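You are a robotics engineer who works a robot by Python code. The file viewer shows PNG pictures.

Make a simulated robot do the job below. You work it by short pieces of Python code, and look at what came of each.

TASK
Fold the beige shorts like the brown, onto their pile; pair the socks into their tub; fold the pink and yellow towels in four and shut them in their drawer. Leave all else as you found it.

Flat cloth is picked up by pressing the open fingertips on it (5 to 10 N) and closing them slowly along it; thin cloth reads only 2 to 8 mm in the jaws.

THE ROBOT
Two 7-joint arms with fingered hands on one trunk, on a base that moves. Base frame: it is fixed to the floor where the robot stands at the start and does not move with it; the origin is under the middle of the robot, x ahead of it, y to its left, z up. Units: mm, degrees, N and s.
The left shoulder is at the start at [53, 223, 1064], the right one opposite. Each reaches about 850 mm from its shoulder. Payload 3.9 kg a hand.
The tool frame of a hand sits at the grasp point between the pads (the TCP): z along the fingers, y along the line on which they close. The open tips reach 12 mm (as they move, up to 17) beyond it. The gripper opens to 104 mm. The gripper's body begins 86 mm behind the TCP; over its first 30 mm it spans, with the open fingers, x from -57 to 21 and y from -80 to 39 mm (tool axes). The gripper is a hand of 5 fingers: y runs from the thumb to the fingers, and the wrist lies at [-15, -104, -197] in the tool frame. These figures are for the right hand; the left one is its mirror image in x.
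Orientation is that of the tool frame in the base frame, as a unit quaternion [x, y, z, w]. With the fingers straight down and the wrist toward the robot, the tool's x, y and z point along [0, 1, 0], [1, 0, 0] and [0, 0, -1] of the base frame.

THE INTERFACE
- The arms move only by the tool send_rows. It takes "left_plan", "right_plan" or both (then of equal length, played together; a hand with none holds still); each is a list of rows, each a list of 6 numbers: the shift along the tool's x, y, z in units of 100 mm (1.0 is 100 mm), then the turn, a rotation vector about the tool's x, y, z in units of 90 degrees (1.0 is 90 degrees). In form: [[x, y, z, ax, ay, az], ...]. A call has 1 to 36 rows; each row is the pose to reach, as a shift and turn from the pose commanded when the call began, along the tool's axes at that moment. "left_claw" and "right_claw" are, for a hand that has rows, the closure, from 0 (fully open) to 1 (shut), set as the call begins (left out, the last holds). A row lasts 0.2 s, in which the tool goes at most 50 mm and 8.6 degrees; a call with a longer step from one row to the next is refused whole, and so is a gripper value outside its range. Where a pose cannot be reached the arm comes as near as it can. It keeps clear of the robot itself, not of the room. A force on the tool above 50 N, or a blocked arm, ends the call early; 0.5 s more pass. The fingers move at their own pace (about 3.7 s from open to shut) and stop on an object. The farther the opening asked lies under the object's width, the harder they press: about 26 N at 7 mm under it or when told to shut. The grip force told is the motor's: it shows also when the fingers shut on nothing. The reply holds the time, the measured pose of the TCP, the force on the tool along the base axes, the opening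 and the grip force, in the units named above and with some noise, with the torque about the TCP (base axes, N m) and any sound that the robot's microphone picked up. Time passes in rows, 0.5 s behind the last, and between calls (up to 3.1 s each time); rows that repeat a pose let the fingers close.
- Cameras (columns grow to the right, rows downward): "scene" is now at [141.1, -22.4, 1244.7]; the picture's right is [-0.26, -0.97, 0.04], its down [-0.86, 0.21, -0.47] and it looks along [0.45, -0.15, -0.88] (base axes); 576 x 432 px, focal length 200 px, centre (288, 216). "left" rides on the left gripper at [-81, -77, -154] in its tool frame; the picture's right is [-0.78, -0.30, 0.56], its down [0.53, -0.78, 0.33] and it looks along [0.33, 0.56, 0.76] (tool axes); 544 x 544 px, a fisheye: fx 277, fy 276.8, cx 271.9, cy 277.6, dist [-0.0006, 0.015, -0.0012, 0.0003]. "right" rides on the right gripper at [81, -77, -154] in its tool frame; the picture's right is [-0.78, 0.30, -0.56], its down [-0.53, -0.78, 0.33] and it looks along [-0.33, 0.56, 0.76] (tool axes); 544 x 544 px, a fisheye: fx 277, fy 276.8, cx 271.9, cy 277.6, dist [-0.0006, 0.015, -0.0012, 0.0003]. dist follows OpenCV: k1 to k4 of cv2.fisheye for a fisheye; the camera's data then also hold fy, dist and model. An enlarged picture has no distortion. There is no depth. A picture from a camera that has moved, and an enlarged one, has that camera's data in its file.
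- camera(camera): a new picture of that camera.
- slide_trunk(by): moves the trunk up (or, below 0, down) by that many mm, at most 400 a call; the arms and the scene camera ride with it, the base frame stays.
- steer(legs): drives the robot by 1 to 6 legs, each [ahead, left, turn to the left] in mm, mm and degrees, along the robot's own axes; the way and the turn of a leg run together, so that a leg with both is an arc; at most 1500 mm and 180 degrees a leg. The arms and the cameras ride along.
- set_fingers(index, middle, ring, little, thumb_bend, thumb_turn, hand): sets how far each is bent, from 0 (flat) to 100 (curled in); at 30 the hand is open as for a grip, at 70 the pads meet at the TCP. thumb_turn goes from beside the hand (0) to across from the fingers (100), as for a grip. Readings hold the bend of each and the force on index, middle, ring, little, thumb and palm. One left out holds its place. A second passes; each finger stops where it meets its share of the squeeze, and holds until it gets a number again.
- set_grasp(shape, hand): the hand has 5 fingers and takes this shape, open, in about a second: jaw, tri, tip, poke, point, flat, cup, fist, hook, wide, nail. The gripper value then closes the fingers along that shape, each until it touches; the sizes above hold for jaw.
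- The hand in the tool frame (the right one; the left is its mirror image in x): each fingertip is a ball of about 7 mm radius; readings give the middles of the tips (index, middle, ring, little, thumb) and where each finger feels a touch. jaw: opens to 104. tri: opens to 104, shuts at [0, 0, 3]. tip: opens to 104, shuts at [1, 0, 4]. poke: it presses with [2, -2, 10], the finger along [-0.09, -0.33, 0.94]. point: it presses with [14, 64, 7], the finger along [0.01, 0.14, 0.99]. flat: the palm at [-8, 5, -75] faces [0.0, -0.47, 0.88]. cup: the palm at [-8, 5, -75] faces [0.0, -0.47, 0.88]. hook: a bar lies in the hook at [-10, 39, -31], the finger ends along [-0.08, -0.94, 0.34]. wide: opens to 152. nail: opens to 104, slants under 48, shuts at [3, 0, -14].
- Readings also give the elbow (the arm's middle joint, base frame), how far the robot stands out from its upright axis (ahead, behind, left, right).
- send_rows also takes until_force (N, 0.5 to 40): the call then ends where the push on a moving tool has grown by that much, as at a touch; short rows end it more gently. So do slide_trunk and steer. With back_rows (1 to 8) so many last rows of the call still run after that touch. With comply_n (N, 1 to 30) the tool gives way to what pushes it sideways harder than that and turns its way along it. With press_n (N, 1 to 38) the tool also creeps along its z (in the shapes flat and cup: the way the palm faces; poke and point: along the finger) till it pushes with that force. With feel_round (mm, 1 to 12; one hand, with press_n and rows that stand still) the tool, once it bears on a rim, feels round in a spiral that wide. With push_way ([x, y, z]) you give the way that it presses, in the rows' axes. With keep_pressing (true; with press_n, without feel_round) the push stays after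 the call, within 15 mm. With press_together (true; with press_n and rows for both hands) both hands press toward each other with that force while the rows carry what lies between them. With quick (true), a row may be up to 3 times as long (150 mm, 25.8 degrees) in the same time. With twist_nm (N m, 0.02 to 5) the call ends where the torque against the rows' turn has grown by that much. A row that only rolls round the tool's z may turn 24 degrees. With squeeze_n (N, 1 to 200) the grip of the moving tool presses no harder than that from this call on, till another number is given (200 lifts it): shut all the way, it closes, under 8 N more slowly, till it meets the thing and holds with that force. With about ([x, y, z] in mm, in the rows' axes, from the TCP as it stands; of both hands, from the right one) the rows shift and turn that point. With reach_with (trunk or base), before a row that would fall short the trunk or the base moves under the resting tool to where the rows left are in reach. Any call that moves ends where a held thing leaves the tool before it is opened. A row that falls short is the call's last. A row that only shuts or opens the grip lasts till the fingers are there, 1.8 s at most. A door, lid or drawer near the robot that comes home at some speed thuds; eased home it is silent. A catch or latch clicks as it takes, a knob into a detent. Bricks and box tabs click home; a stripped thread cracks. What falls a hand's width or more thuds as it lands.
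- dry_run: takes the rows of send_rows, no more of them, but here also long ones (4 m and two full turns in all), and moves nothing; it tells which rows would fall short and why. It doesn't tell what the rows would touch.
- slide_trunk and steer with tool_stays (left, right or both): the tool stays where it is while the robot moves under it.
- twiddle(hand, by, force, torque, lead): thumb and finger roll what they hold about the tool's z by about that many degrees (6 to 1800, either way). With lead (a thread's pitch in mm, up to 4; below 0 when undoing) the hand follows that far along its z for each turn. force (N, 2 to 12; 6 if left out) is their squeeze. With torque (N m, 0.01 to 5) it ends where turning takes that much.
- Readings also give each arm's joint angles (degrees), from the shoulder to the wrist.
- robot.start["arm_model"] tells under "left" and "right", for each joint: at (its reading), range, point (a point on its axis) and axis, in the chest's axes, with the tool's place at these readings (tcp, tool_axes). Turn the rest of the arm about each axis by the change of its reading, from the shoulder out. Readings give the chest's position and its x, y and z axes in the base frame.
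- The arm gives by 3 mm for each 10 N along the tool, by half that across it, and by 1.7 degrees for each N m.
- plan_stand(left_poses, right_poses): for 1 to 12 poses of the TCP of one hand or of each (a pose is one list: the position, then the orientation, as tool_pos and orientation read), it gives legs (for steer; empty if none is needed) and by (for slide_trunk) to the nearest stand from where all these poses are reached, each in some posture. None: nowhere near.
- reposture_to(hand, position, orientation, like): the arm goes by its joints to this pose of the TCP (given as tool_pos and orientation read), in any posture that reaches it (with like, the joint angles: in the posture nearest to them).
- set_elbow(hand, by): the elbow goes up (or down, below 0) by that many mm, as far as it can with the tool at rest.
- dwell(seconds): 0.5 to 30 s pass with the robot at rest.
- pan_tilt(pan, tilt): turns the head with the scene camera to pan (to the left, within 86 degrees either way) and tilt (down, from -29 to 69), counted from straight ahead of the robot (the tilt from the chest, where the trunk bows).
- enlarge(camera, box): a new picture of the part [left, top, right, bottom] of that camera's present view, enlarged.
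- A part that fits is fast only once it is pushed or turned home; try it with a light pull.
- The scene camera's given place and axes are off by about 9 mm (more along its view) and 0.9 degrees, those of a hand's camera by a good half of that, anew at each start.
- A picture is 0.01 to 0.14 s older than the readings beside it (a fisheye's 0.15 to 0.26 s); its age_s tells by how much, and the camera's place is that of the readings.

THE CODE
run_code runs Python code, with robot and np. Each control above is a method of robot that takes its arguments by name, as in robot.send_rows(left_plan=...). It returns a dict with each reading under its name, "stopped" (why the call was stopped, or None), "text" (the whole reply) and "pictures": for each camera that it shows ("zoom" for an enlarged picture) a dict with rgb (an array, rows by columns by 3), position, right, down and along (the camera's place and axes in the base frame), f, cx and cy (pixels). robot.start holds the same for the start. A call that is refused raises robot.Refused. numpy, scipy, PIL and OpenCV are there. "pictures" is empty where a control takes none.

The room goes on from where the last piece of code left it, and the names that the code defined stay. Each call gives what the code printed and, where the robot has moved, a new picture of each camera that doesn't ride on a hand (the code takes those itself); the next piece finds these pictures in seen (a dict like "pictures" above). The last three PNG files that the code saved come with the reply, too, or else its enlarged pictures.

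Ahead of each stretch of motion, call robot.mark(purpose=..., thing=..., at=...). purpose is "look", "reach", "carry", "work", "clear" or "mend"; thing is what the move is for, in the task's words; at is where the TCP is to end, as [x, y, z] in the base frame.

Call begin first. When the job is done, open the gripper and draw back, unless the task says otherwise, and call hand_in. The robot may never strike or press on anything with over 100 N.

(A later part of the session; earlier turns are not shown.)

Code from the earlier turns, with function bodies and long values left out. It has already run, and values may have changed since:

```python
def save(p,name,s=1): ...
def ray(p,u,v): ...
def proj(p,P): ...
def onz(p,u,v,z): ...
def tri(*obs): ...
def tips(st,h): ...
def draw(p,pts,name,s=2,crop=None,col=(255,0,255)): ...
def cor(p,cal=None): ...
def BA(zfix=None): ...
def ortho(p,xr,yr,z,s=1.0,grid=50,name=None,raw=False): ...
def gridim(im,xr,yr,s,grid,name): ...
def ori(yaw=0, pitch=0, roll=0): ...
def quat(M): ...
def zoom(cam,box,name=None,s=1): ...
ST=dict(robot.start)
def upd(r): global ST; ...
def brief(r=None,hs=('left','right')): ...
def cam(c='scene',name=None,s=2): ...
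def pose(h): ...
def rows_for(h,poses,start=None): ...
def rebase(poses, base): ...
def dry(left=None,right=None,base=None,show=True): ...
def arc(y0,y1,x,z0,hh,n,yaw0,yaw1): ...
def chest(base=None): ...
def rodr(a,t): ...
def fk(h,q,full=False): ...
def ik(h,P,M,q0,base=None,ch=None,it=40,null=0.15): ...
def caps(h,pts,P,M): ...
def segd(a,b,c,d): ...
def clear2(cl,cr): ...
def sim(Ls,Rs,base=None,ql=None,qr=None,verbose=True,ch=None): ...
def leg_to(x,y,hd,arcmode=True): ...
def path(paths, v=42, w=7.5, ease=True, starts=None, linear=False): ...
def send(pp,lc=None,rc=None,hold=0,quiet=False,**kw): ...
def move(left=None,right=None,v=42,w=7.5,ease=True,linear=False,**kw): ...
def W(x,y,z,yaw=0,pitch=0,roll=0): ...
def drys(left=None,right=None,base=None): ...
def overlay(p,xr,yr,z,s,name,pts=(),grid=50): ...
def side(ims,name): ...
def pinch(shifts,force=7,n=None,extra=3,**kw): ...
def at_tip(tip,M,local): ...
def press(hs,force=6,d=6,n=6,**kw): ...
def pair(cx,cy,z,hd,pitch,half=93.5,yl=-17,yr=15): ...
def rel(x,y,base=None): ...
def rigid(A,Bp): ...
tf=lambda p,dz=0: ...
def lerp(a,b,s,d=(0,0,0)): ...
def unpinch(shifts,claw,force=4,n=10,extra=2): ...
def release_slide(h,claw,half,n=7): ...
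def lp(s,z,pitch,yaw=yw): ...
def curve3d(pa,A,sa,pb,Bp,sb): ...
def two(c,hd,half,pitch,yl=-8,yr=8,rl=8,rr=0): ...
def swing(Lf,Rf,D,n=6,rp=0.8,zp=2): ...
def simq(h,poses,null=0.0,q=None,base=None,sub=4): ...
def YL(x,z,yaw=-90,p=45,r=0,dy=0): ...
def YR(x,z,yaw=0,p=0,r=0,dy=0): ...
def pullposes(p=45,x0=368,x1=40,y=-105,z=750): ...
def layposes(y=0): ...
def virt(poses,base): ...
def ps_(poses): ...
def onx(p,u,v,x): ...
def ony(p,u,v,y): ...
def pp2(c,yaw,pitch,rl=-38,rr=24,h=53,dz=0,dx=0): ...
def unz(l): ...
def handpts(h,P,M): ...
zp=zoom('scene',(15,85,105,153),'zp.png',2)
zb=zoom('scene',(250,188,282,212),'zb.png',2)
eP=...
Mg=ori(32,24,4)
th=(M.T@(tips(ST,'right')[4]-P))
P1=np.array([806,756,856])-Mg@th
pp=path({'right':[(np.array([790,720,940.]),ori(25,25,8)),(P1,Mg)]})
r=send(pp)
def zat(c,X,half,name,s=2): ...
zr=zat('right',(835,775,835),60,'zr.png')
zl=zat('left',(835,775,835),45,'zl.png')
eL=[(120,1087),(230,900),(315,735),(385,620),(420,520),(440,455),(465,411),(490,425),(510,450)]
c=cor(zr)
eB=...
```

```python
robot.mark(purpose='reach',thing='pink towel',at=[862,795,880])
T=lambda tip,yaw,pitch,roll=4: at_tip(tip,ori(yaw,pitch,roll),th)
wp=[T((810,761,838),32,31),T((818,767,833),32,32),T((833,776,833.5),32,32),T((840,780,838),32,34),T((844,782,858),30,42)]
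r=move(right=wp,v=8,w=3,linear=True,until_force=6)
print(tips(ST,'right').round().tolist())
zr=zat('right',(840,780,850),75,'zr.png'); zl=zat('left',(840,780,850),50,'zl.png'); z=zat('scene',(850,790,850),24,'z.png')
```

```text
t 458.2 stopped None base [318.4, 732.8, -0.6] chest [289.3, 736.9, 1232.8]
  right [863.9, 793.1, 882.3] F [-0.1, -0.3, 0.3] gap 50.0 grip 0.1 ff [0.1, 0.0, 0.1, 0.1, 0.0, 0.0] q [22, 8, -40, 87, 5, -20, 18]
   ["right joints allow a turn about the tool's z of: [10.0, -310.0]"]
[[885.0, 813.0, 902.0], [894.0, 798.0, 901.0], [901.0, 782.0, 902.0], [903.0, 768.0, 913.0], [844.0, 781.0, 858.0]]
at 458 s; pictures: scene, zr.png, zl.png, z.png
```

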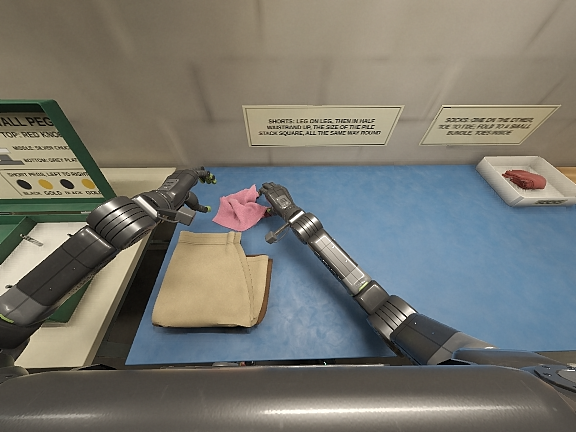

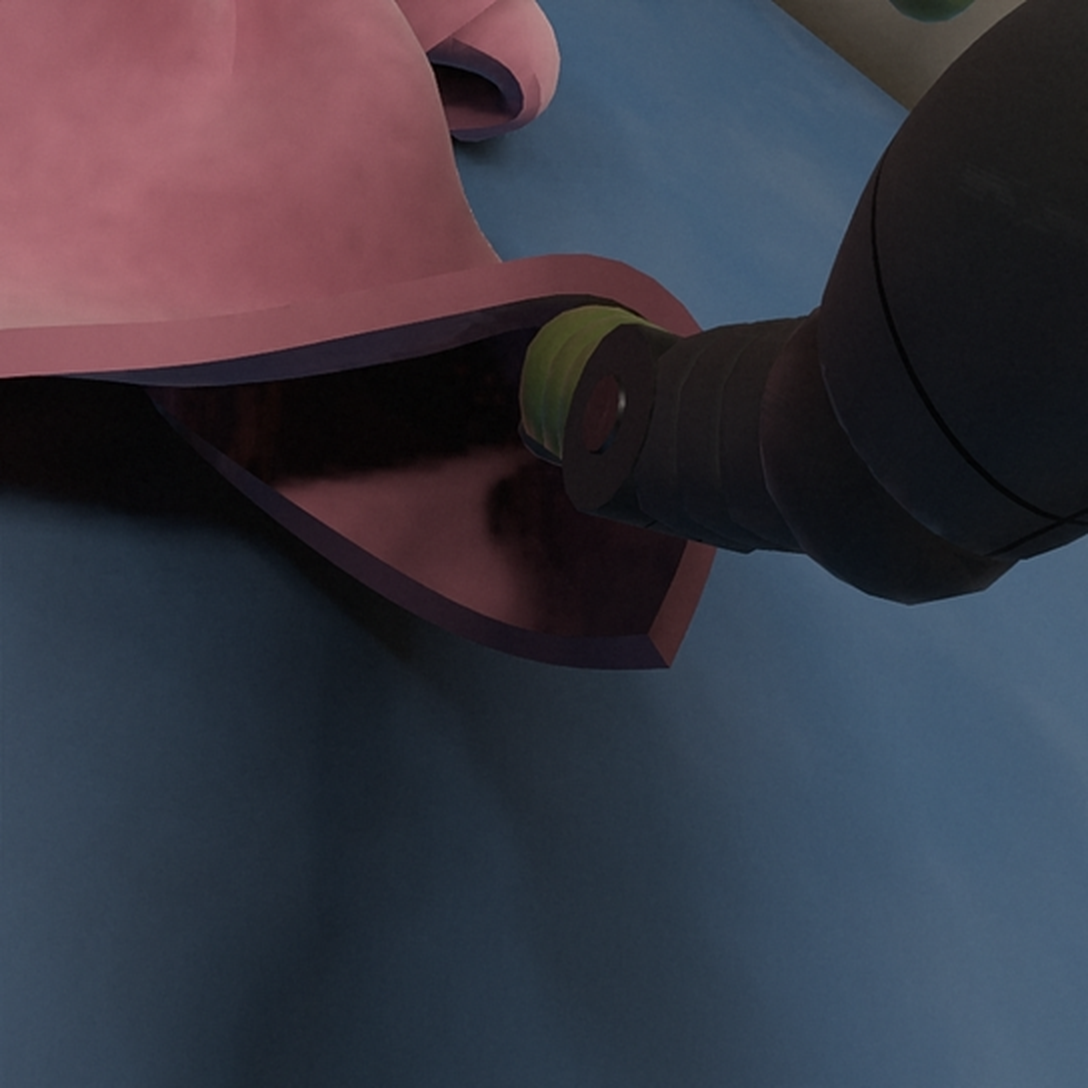

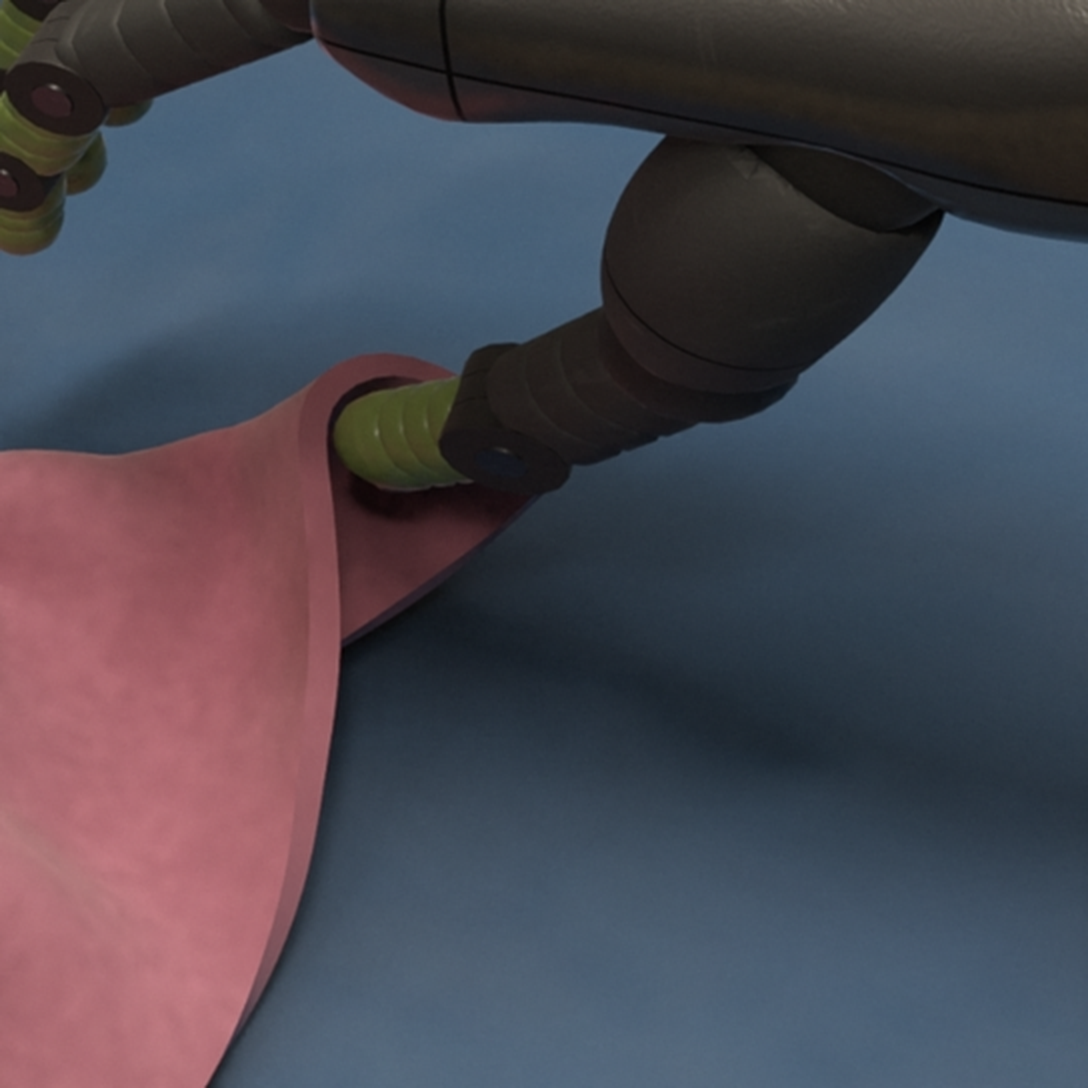

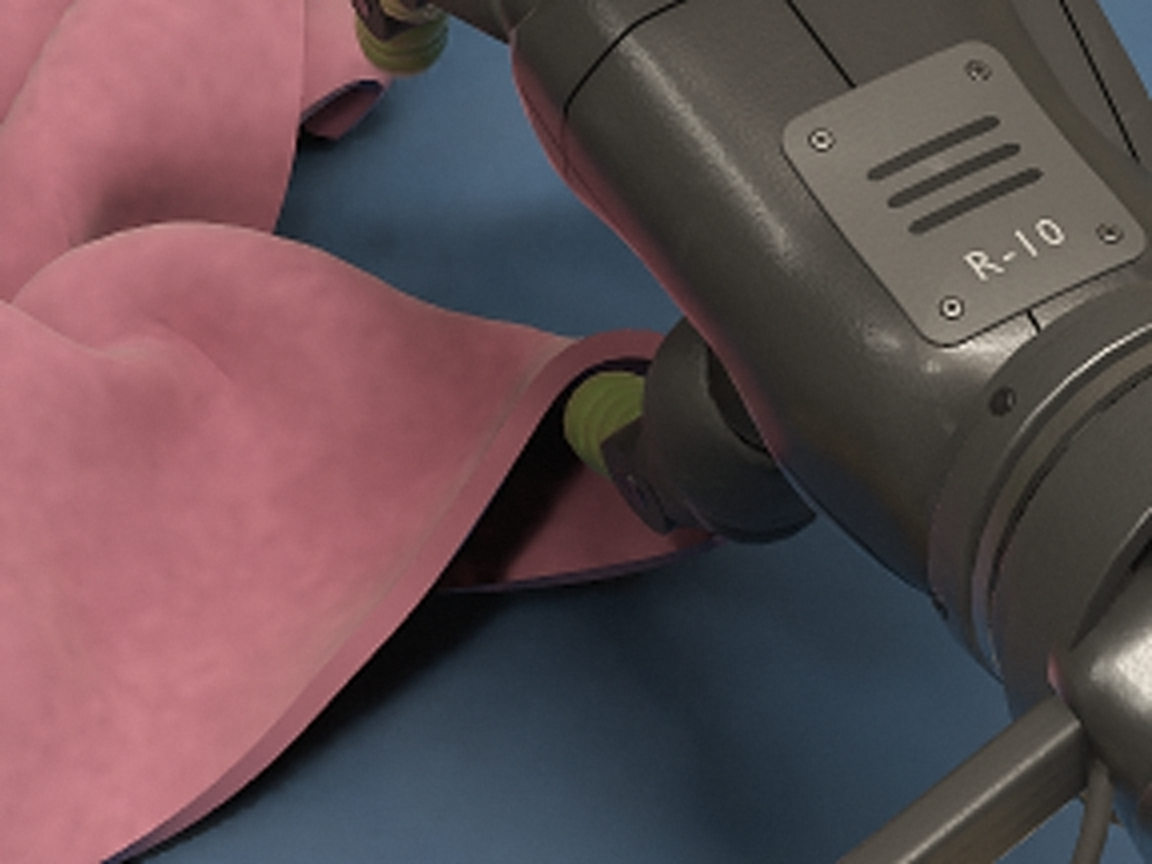

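```python
wp=[T((854,779,857),24,40),T((866,772,860),14,38)]
r=move(right=wp,v=8,w=4,until_force=6)
print(tips(ST,'right').round().tolist())
zr=zat('right',(860,775,850),75,'zr.png'); zl=zat('left',(860,775,850),50,'zl.png'); z=zat('scene',(860,790,850),24,'z.png')
```

```text
t 460.2 stopped None base [318.4, 732.8, -0.6] chest [289.2, 737.2, 1233.6]
  right [889.3, 777.5, 883.1] F [-0.1, -0.1, 0.4] gap 50.0 grip 0.1 ff [0.1, 0.0, 0.1, 0.1, 0.0, 0.0] q [17, -6, -28, 85, -21, -30, 27]
   ["right joints allow a turn about the tool's z of: [0.0, -330.0]"]
[[916.0, 791.0, 901.0], [921.0, 774.0, 900.0], [923.0, 756.0, 902.0], [922.0, 742.0, 912.0], [865.0, 772.0, 860.0]]
at 460 s; pictures: scene, zr.png, zl.png, z.png
```

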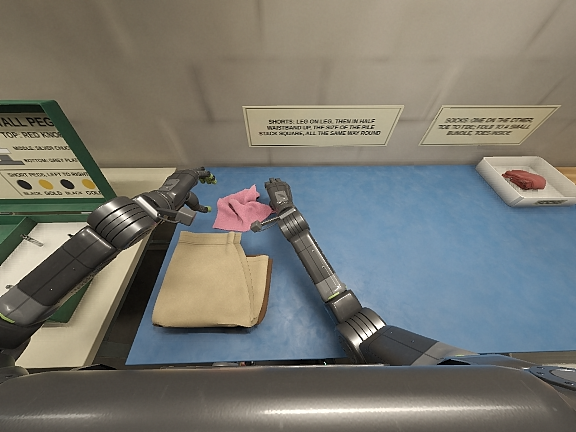

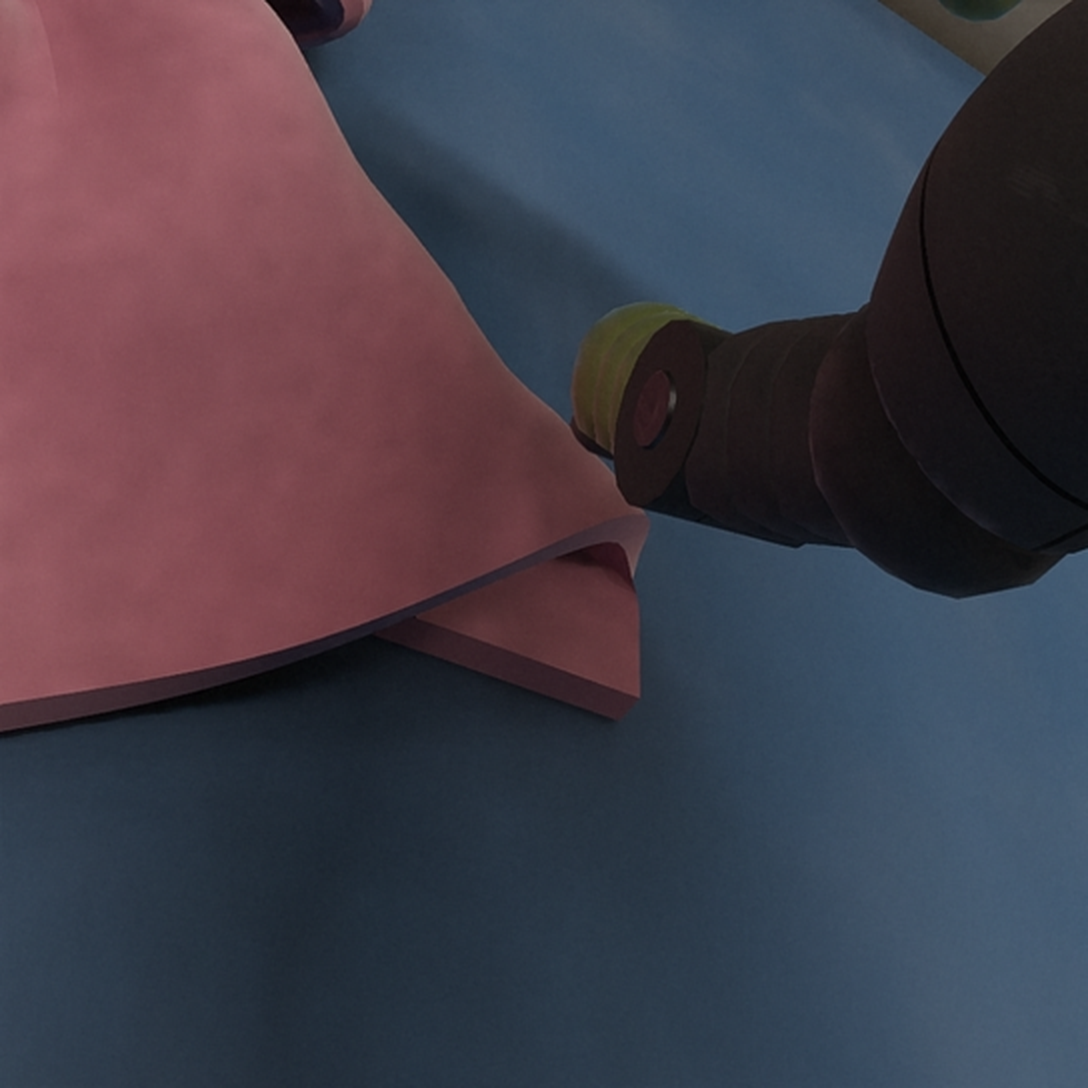

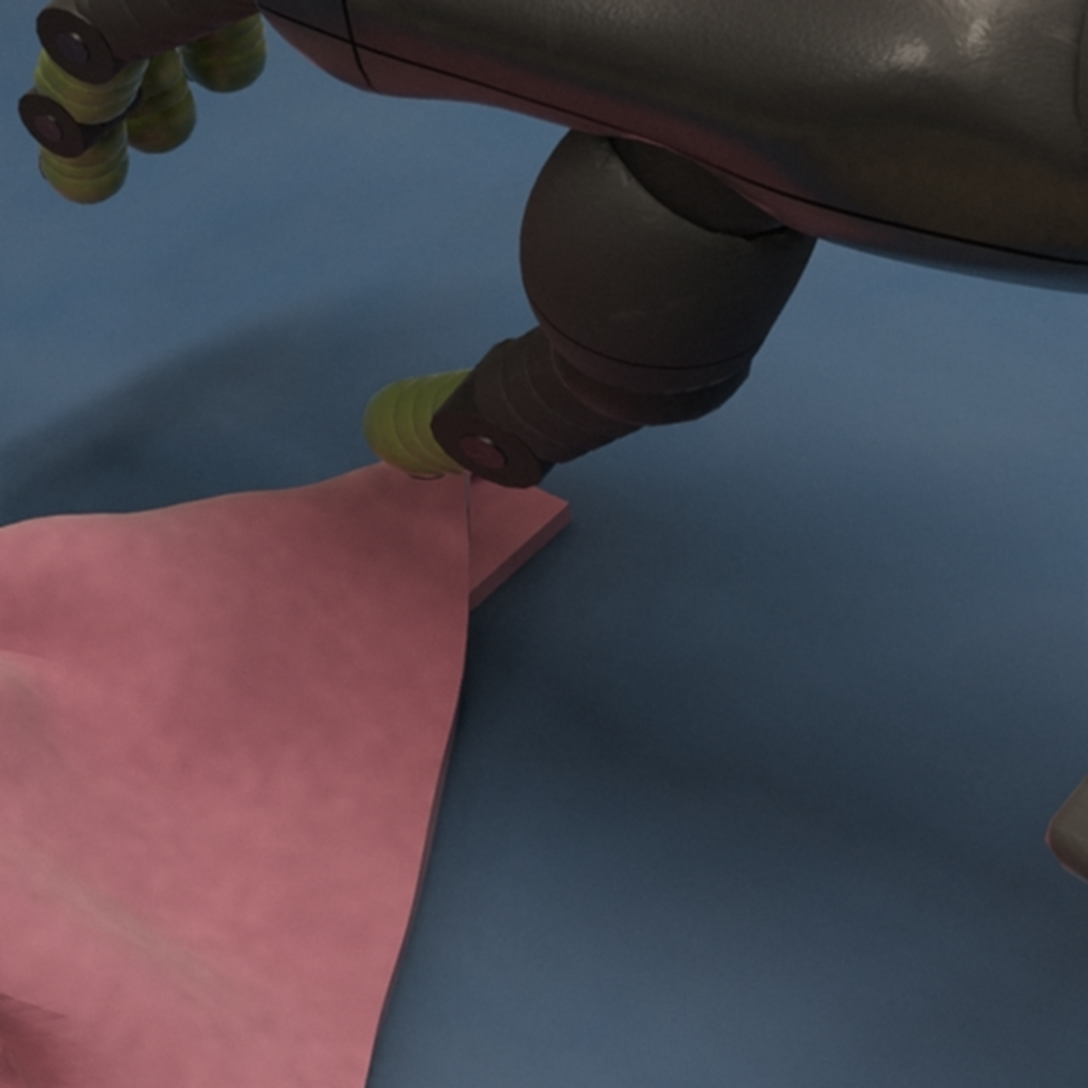

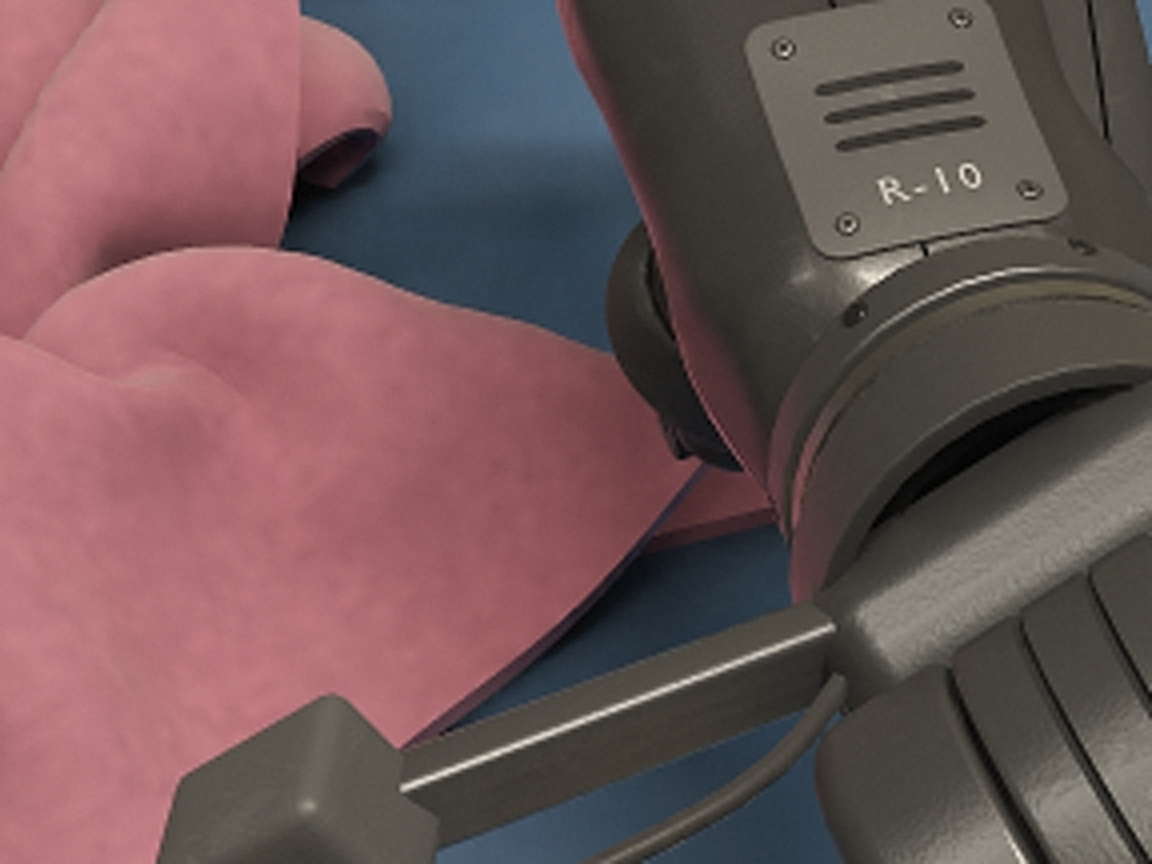

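```python
c=cor(zr); print(c['position'],ST['right_elbow'])
print('B',onz(c,622/2,720/2,820).round(1),onz(cor(zl),570/2,522/2,820).round(1),'BC',onz(c,372/2,637/2,820).round(1))
eR=[(0,703),(150,678),(300,642),(420,600),(520,556),(590,525),(630,513),(648,522)]
E=curve3d(zr,eR,2,z,[(405,742),(480,685),(560,618),(630,545),(670,500),(700,465),(720,440)],2)
print()
E=curve3d(zr,eR,2,zl,[(365,1087),(390,990),(425,860),(455,720),(467,630),(469,540),(467,475),(462,440)],2)
for zz in(836,840,844): print(zz,[onz(c,u/2,v/2,zz).round().tolist() for u,v in eR[3:]])
for u,v in[(600,465),(500,360),(400,220)]: print('ridge',onz(c,u/2,v/2,840).round())
```

```text
[720.29742351 809.04529568 957.74333884] [435.0, 557.0, 927.0]
B [864.3 750.5 820. ] [869.8 750.9 820. ] BC [854.8 781.3 820. ]
(0, 703) (array([791.2, 809.5, 865.8]), [0.0, 0.0])
(150, 678) (array([797.5, 802.7, 866.2]), [0.0, 0.0])
(300, 642) (array([811.6, 794.1, 860.1]), [0.0, 0.0])
(420, 600) (array([827.3, 785.6, 854.1]), [0.0, 0.0])
(520, 556) (array([843.6, 777.2, 849.3]), [0.0, 0.0])
(590, 525) (array([853.1, 771.1, 848.8]), [0.0, 0.0])
(630, 513) (array([851.7, 769.1, 853.9]), [0.0, 0.0])
(648, 522) (array([838.3, 771.4, 864.7]), [0.0, 0.0])

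(0, 703) (array([830.1, 809.8, 815.3]), [0.1, 0.1])
(150, 678) (array([840. , 799.2, 815.9]), [0.0, 0.0])
(300, 642) (array([849.9, 788. , 819.1]), [0.1, 0.1])
(420, 600) (array([857.9, 779. , 824.5]), [0.0, 0.0])
(520, 556) (array([865.9, 771.5, 829.6]), [0.1, 0.1])
(590, 525) (array([873.3, 765.3, 832.3]), [0.0, 0.0])
(630, 513) (array([879.6, 760.7, 831.8]), [0.0, 0.0])
(648, 522) (array([888. , 755.6, 825.5]), [0.0, 0.0])
836 [[846.0, 782.0, 836.0], [859.0, 773.0, 836.0], [869.0, 767.0, 836.0], [874.0, 762.0, 836.0], [875.0, 760.0, 836.0]]
840 [[842.0, 782.0, 840.0], [854.0, 774.0, 840.0], [864.0, 768.0, 840.0], [869.0, 764.0, 840.0], [870.0, 761.0, 840.0]]
844 [[838.0, 783.0, 844.0], [850.0, 776.0, 844.0], [859.0, 769.0, 844.0], [864.0, 765.0, 844.0], [865.0, 763.0, 844.0]]
ridge [873. 769. 840.]
ridge [879. 785. 840.]
ridge [891. 804. 840.]
at 460 s; pictures: none, as the robot has not moved
```

```python
robot.mark(purpose='mend',thing='pink towel',at=[865,772,860])
wp=[T((850,757,858),36,33),T((846,752,838),48,32)]
r=move(right=wp,v=14,w=7)
print(tips(ST,'right').round().tolist(),r['right_elbow'])
zr=zat('right',(860,768,835),55,'zr.png'); zl=zat('left',(860,768,835),35,'zl.png'); z=zat('scene',(860,775,835),18,'z.png')
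```

```text
t 462.9 stopped None base [318.4, 732.8, -0.6] chest [289.8, 736.4, 1233.8]
  right [863.9, 771.9, 858.0] F [-0.1, 0.0, 0.7] gap 50.0 grip 0.1 ff [0.0, 0.1, 0.1, 0.0, 0.0, 0.0] q [51, 25, -78, 79, 50, -9, 11]
   ["right joints allow a turn about the tool's z of: [50.0, 0.0]"]
[[880.0, 799.0, 873.0], [893.0, 788.0, 871.0], [905.0, 775.0, 873.0], [912.0, 763.0, 885.0], [846.0, 752.0, 838.0]] [564.0, 387.0, 1045.0]
at 463 s; pictures: scene, zr.png, zl.png, z.png
```

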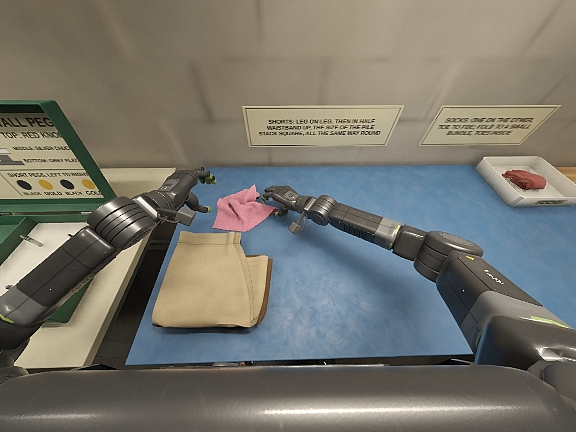

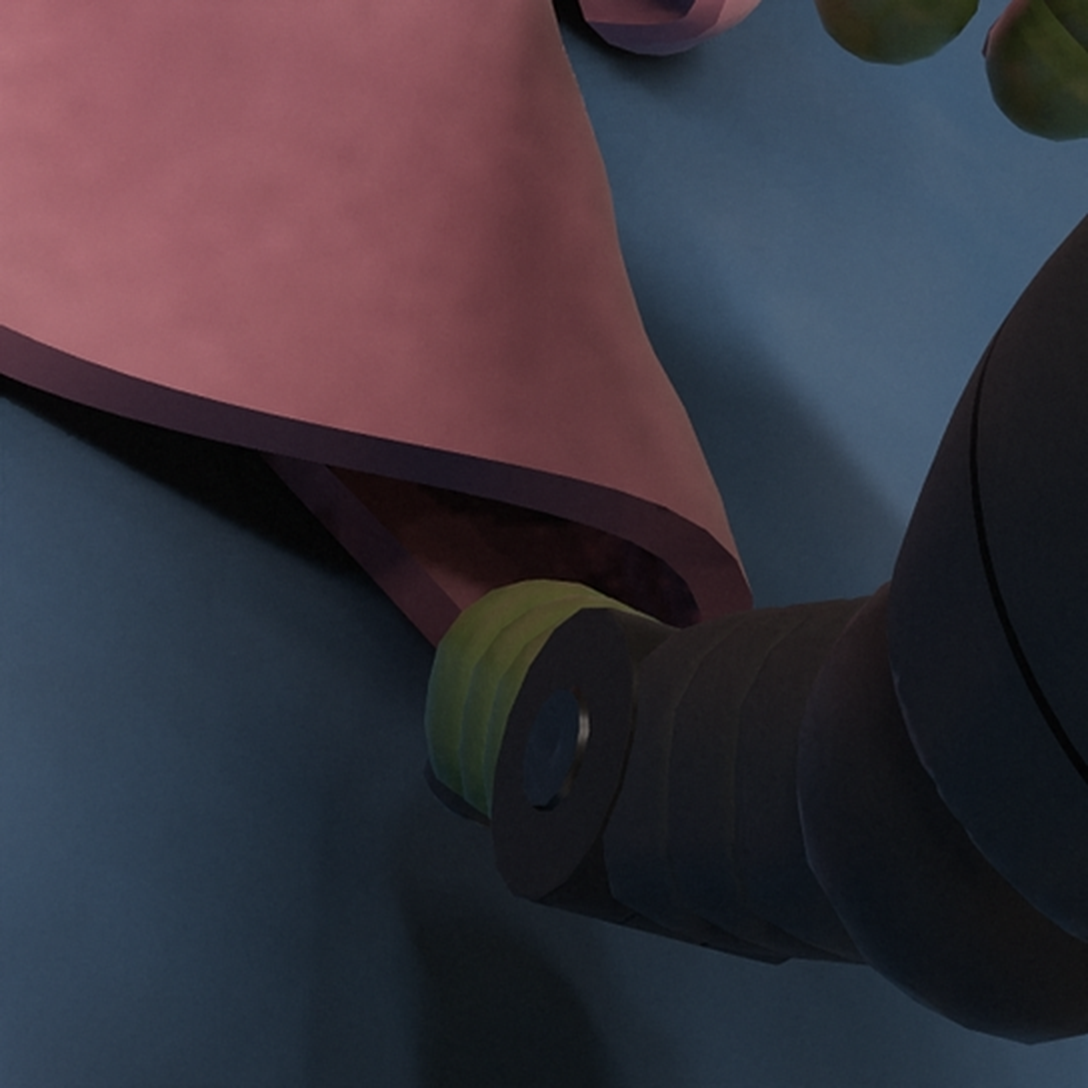

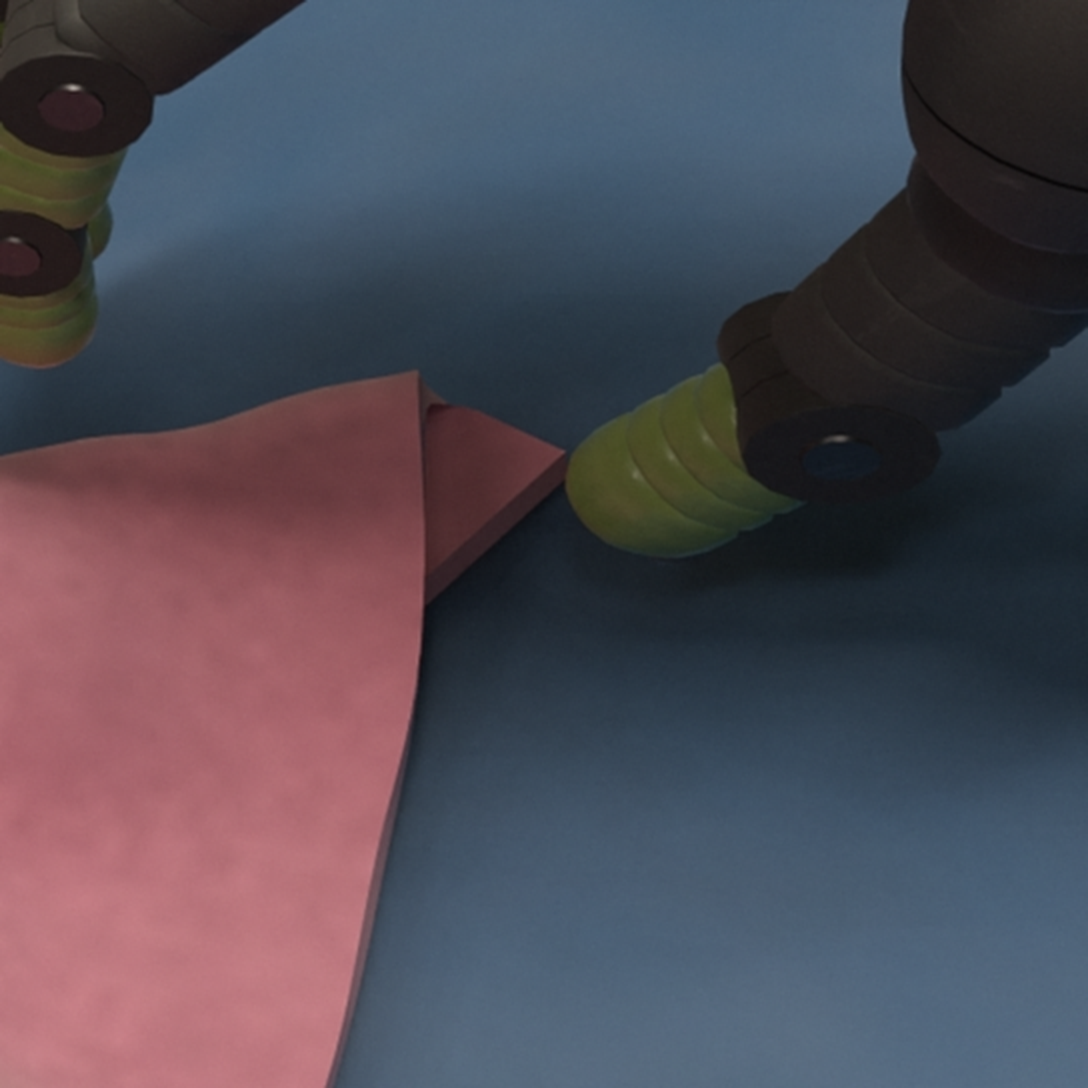

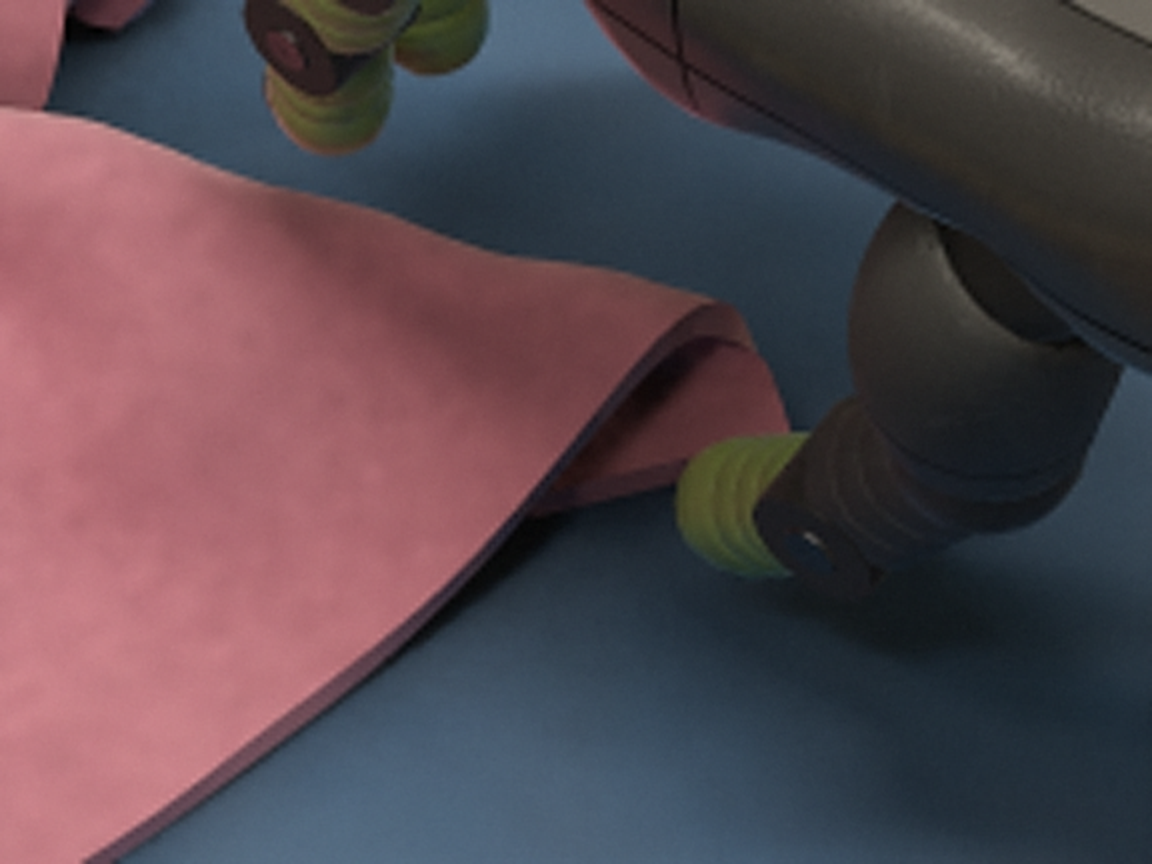

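```python
print(cor(zr)['position'])
eR=[(0,325),(200,398),(400,445),(520,467),(620,492),(700,525),(740,570)]
E=curve3d(zr,eR,2,zl,[(327,1087),(370,900),(405,760),(422,650),(425,550),(422,450),(417,370)],2)
print(); E=curve3d(zr,eR,2,z,[(85,860),(250,742),(420,610),(520,502),(600,405),(660,335),(700,305),(730,305),(755,345)],2)
t=tips(ST,'right')[4]
for p in(zr,zl,z): print(np.round(proj(cor(p),t)*2))
print(onz(cor(zr),262/2,457/2,820).round(1),onz(cor(zr),438/2,648/2,820).round(1),onz(cor(zl),567/2,480/2,820).round(1))
```

```text
[712.4087896  710.06344301 948.98880812]
(0, 325) (array([835.8, 803.1, 817.5]), [0.0, 0.0])
(200, 398) (array([845.8, 790.5, 822.1]), [0.0, 0.0])
(400, 445) (array([856.1, 779.5, 828. ]), [0.0, 0.0])
(520, 467) (array([862.8, 773.4, 831.4]), [0.0, 0.0])
(620, 492) (array([869.3, 768.1, 833.4]), [0.0, 0.0])
(700, 525) (array([875.6, 763.5, 833.5]), [0.0, 0.0])
(740, 570) (array([880.8, 760. , 830.6]), [0.0, 0.0])

(0, 325) (array([838.5, 805.3, 814.4]), [0.1, 0.1])
(200, 398) (array([847.8, 791.7, 820.3]), [0.1, 0.1])
(400, 445) (array([858.6, 780.8, 825.8]), [0.1, 0.1])
(520, 467) (array([865.3, 774.4, 829.5]), [0.0, 0.0])
(620, 492) (array([871.7, 769.1, 831.6]), [0.1, 0.1])
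(700, 525) (array([878.3, 764.3, 831.6]), [0.0, 0.0])
(740, 570) (array([884.6, 761.1, 828. ]), [0.0, 0.0])
[576. 696.]
[700. 494.]
[769. 508.]
[850.6 785.5 820. ] [856.6 765.9 820. ] [869.2 751.3 820. ]
at 463 s; pictures: none, as the robot has not moved
```

```python
Mg=ori(25,10,2)
P0=np.array([846,761,832.5])-Mg@th
r=move(right=[(P0+[0,0,9],ori(30,14,3)),(P0,Mg)],v=10,w=7,until_force=6,quiet=True)
print(tips(ST,'right').round().tolist())
seq=[(P0+np.array([2,1,-4.0])*(i+1)/8,Mg) for i in range(8)]
r=send({'right':seq},rc=0.85,until_force=8)
print(tips(ST,'right').round().tolist(),r['right_elbow'])
zr=zat('right',(870,772,835),65,'zr.png'); zl=zat('left',(870,772,835),40,'zl.png'); z=zat('scene',(865,775,835),18,'z.png')
```

```text
[[904.0, 795.0, 843.0], [911.0, 779.0, 842.0], [918.0, 763.0, 846.0], [924.0, 751.0, 858.0], [846.0, 761.0, 833.0]]
t 466.7 stopped None base [318.4, 732.8, -0.6] chest [289.8, 737.0, 1233.3]
  right [877.6, 776.6, 837.3] F [-0.4, -0.3, 0.4] gap 11.0 grip 1.7 ff [0.0, 0.1, 0.0, 0.0, 0.1, 0.0] q [43, 9, -57, 76, 18, -52, 32]
   ["right joints allow a turn about the tool's z of: [70.0, -80.0]"]
[[886.0, 786.0, 836.0], [895.0, 772.0, 836.0], [897.0, 755.0, 837.0], [904.0, 741.0, 849.0], [870.0, 773.0, 834.0]] [557.0, 475.0, 1002.0]
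at 467 s; pictures: scene, zr.png, zl.png, z.png
```

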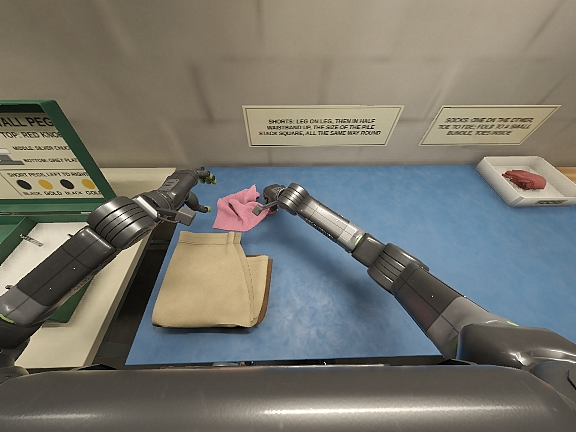

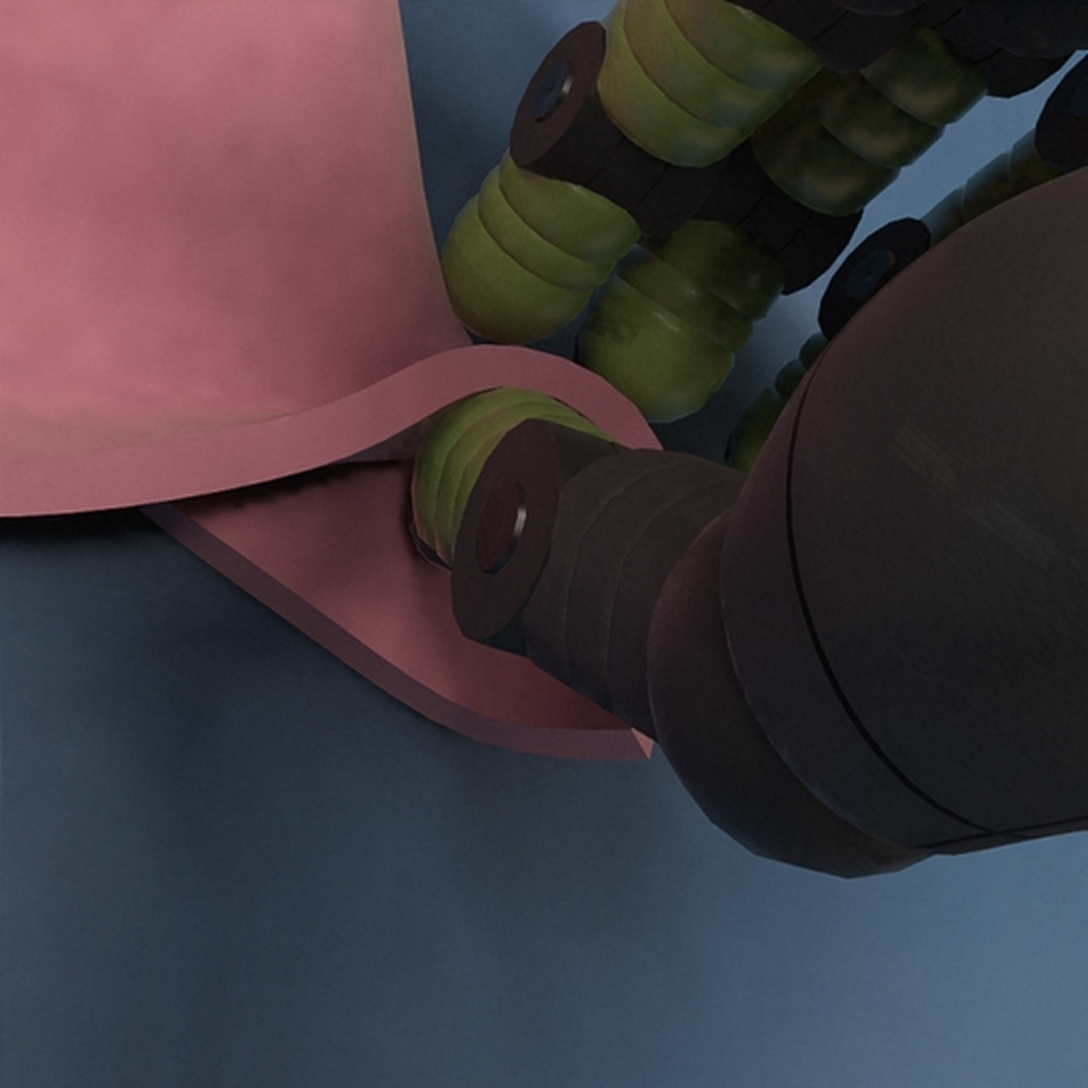

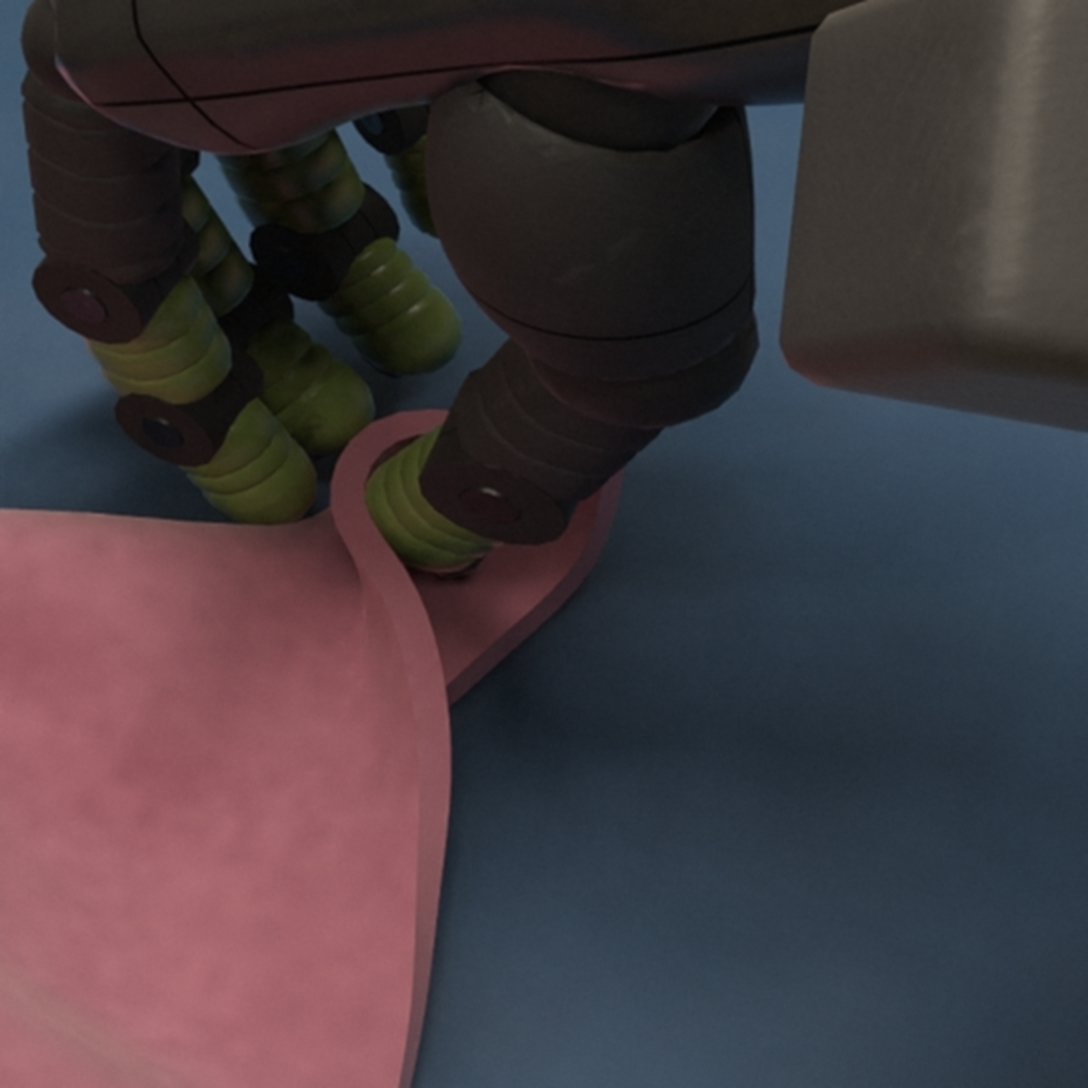

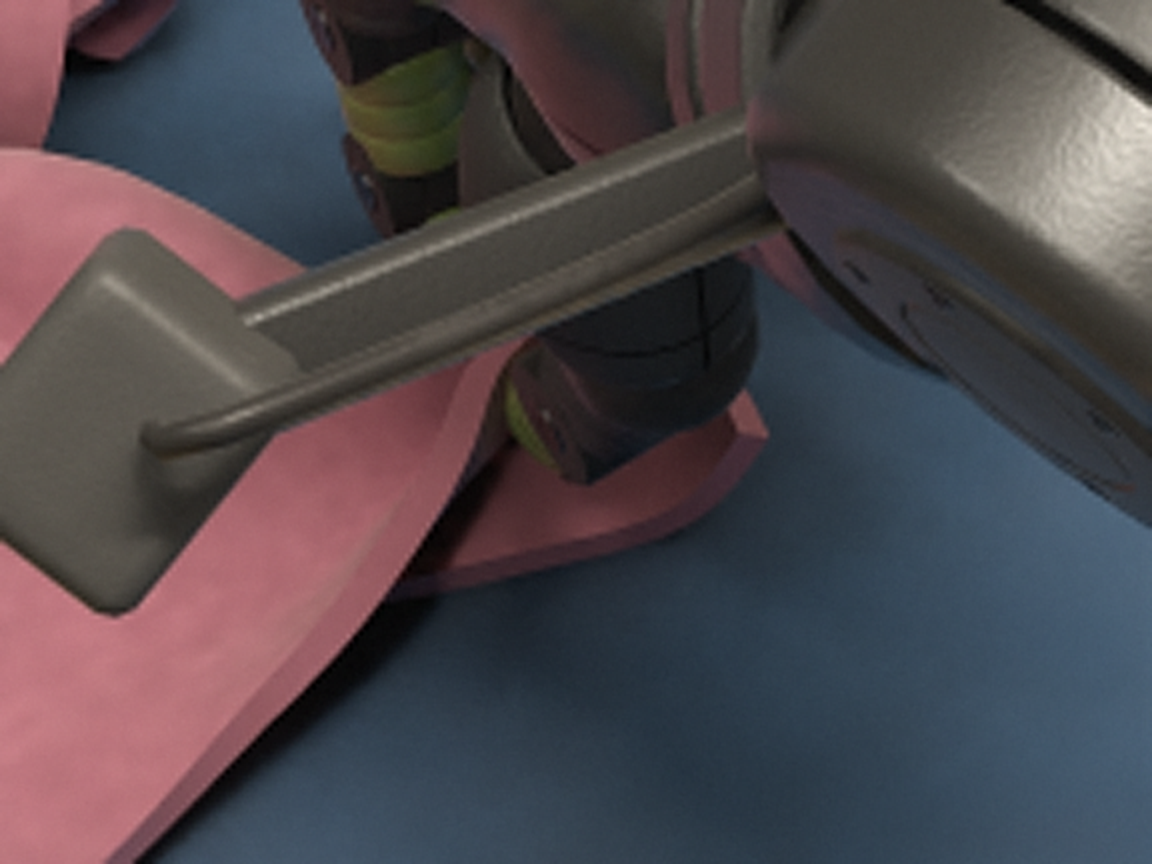

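```python
robot.mark(purpose='carry',thing='pink towel',at=[900,730,895])
P,M=pose('right')
seq=[(P+[0,0,1.0],M),(P+[0,0,1.5],M),(P+[0,0,2],M),(P+[0,0,2],M)]
seq+=path({'right':[W(884,768,865,24,14,4),W(905,725,895,20,20,10)]},v=18,w=5,starts={'right':seq[-1]})['right']
r=send({'right':seq},rc=1)
pr=cam('right','r.png',2); pl=cam('left'); zl=zat('left',(880,800,850),110,'zl.png'); z=zat('scene',(880,850,850),55,'z.png')
```

```text
t 469.4 stopped None base [318.4, 732.8, -0.6] chest [289.8, 736.4, 1233.3]
  right [905.3, 724.3, 894.3] F [-0.4, 0.0, 0.3] gap 4.4 grip 26.1 ff [0.1, 0.0, 0.0, 0.0, 0.0, 0.1] q [42, 18, -50, 84, 25, -44, 32]
   ["right joints allow a turn about the tool's z of: [90.0, -30.0]"]
at 470 s; pictures: scene, r.png, zl.png, z.png
```

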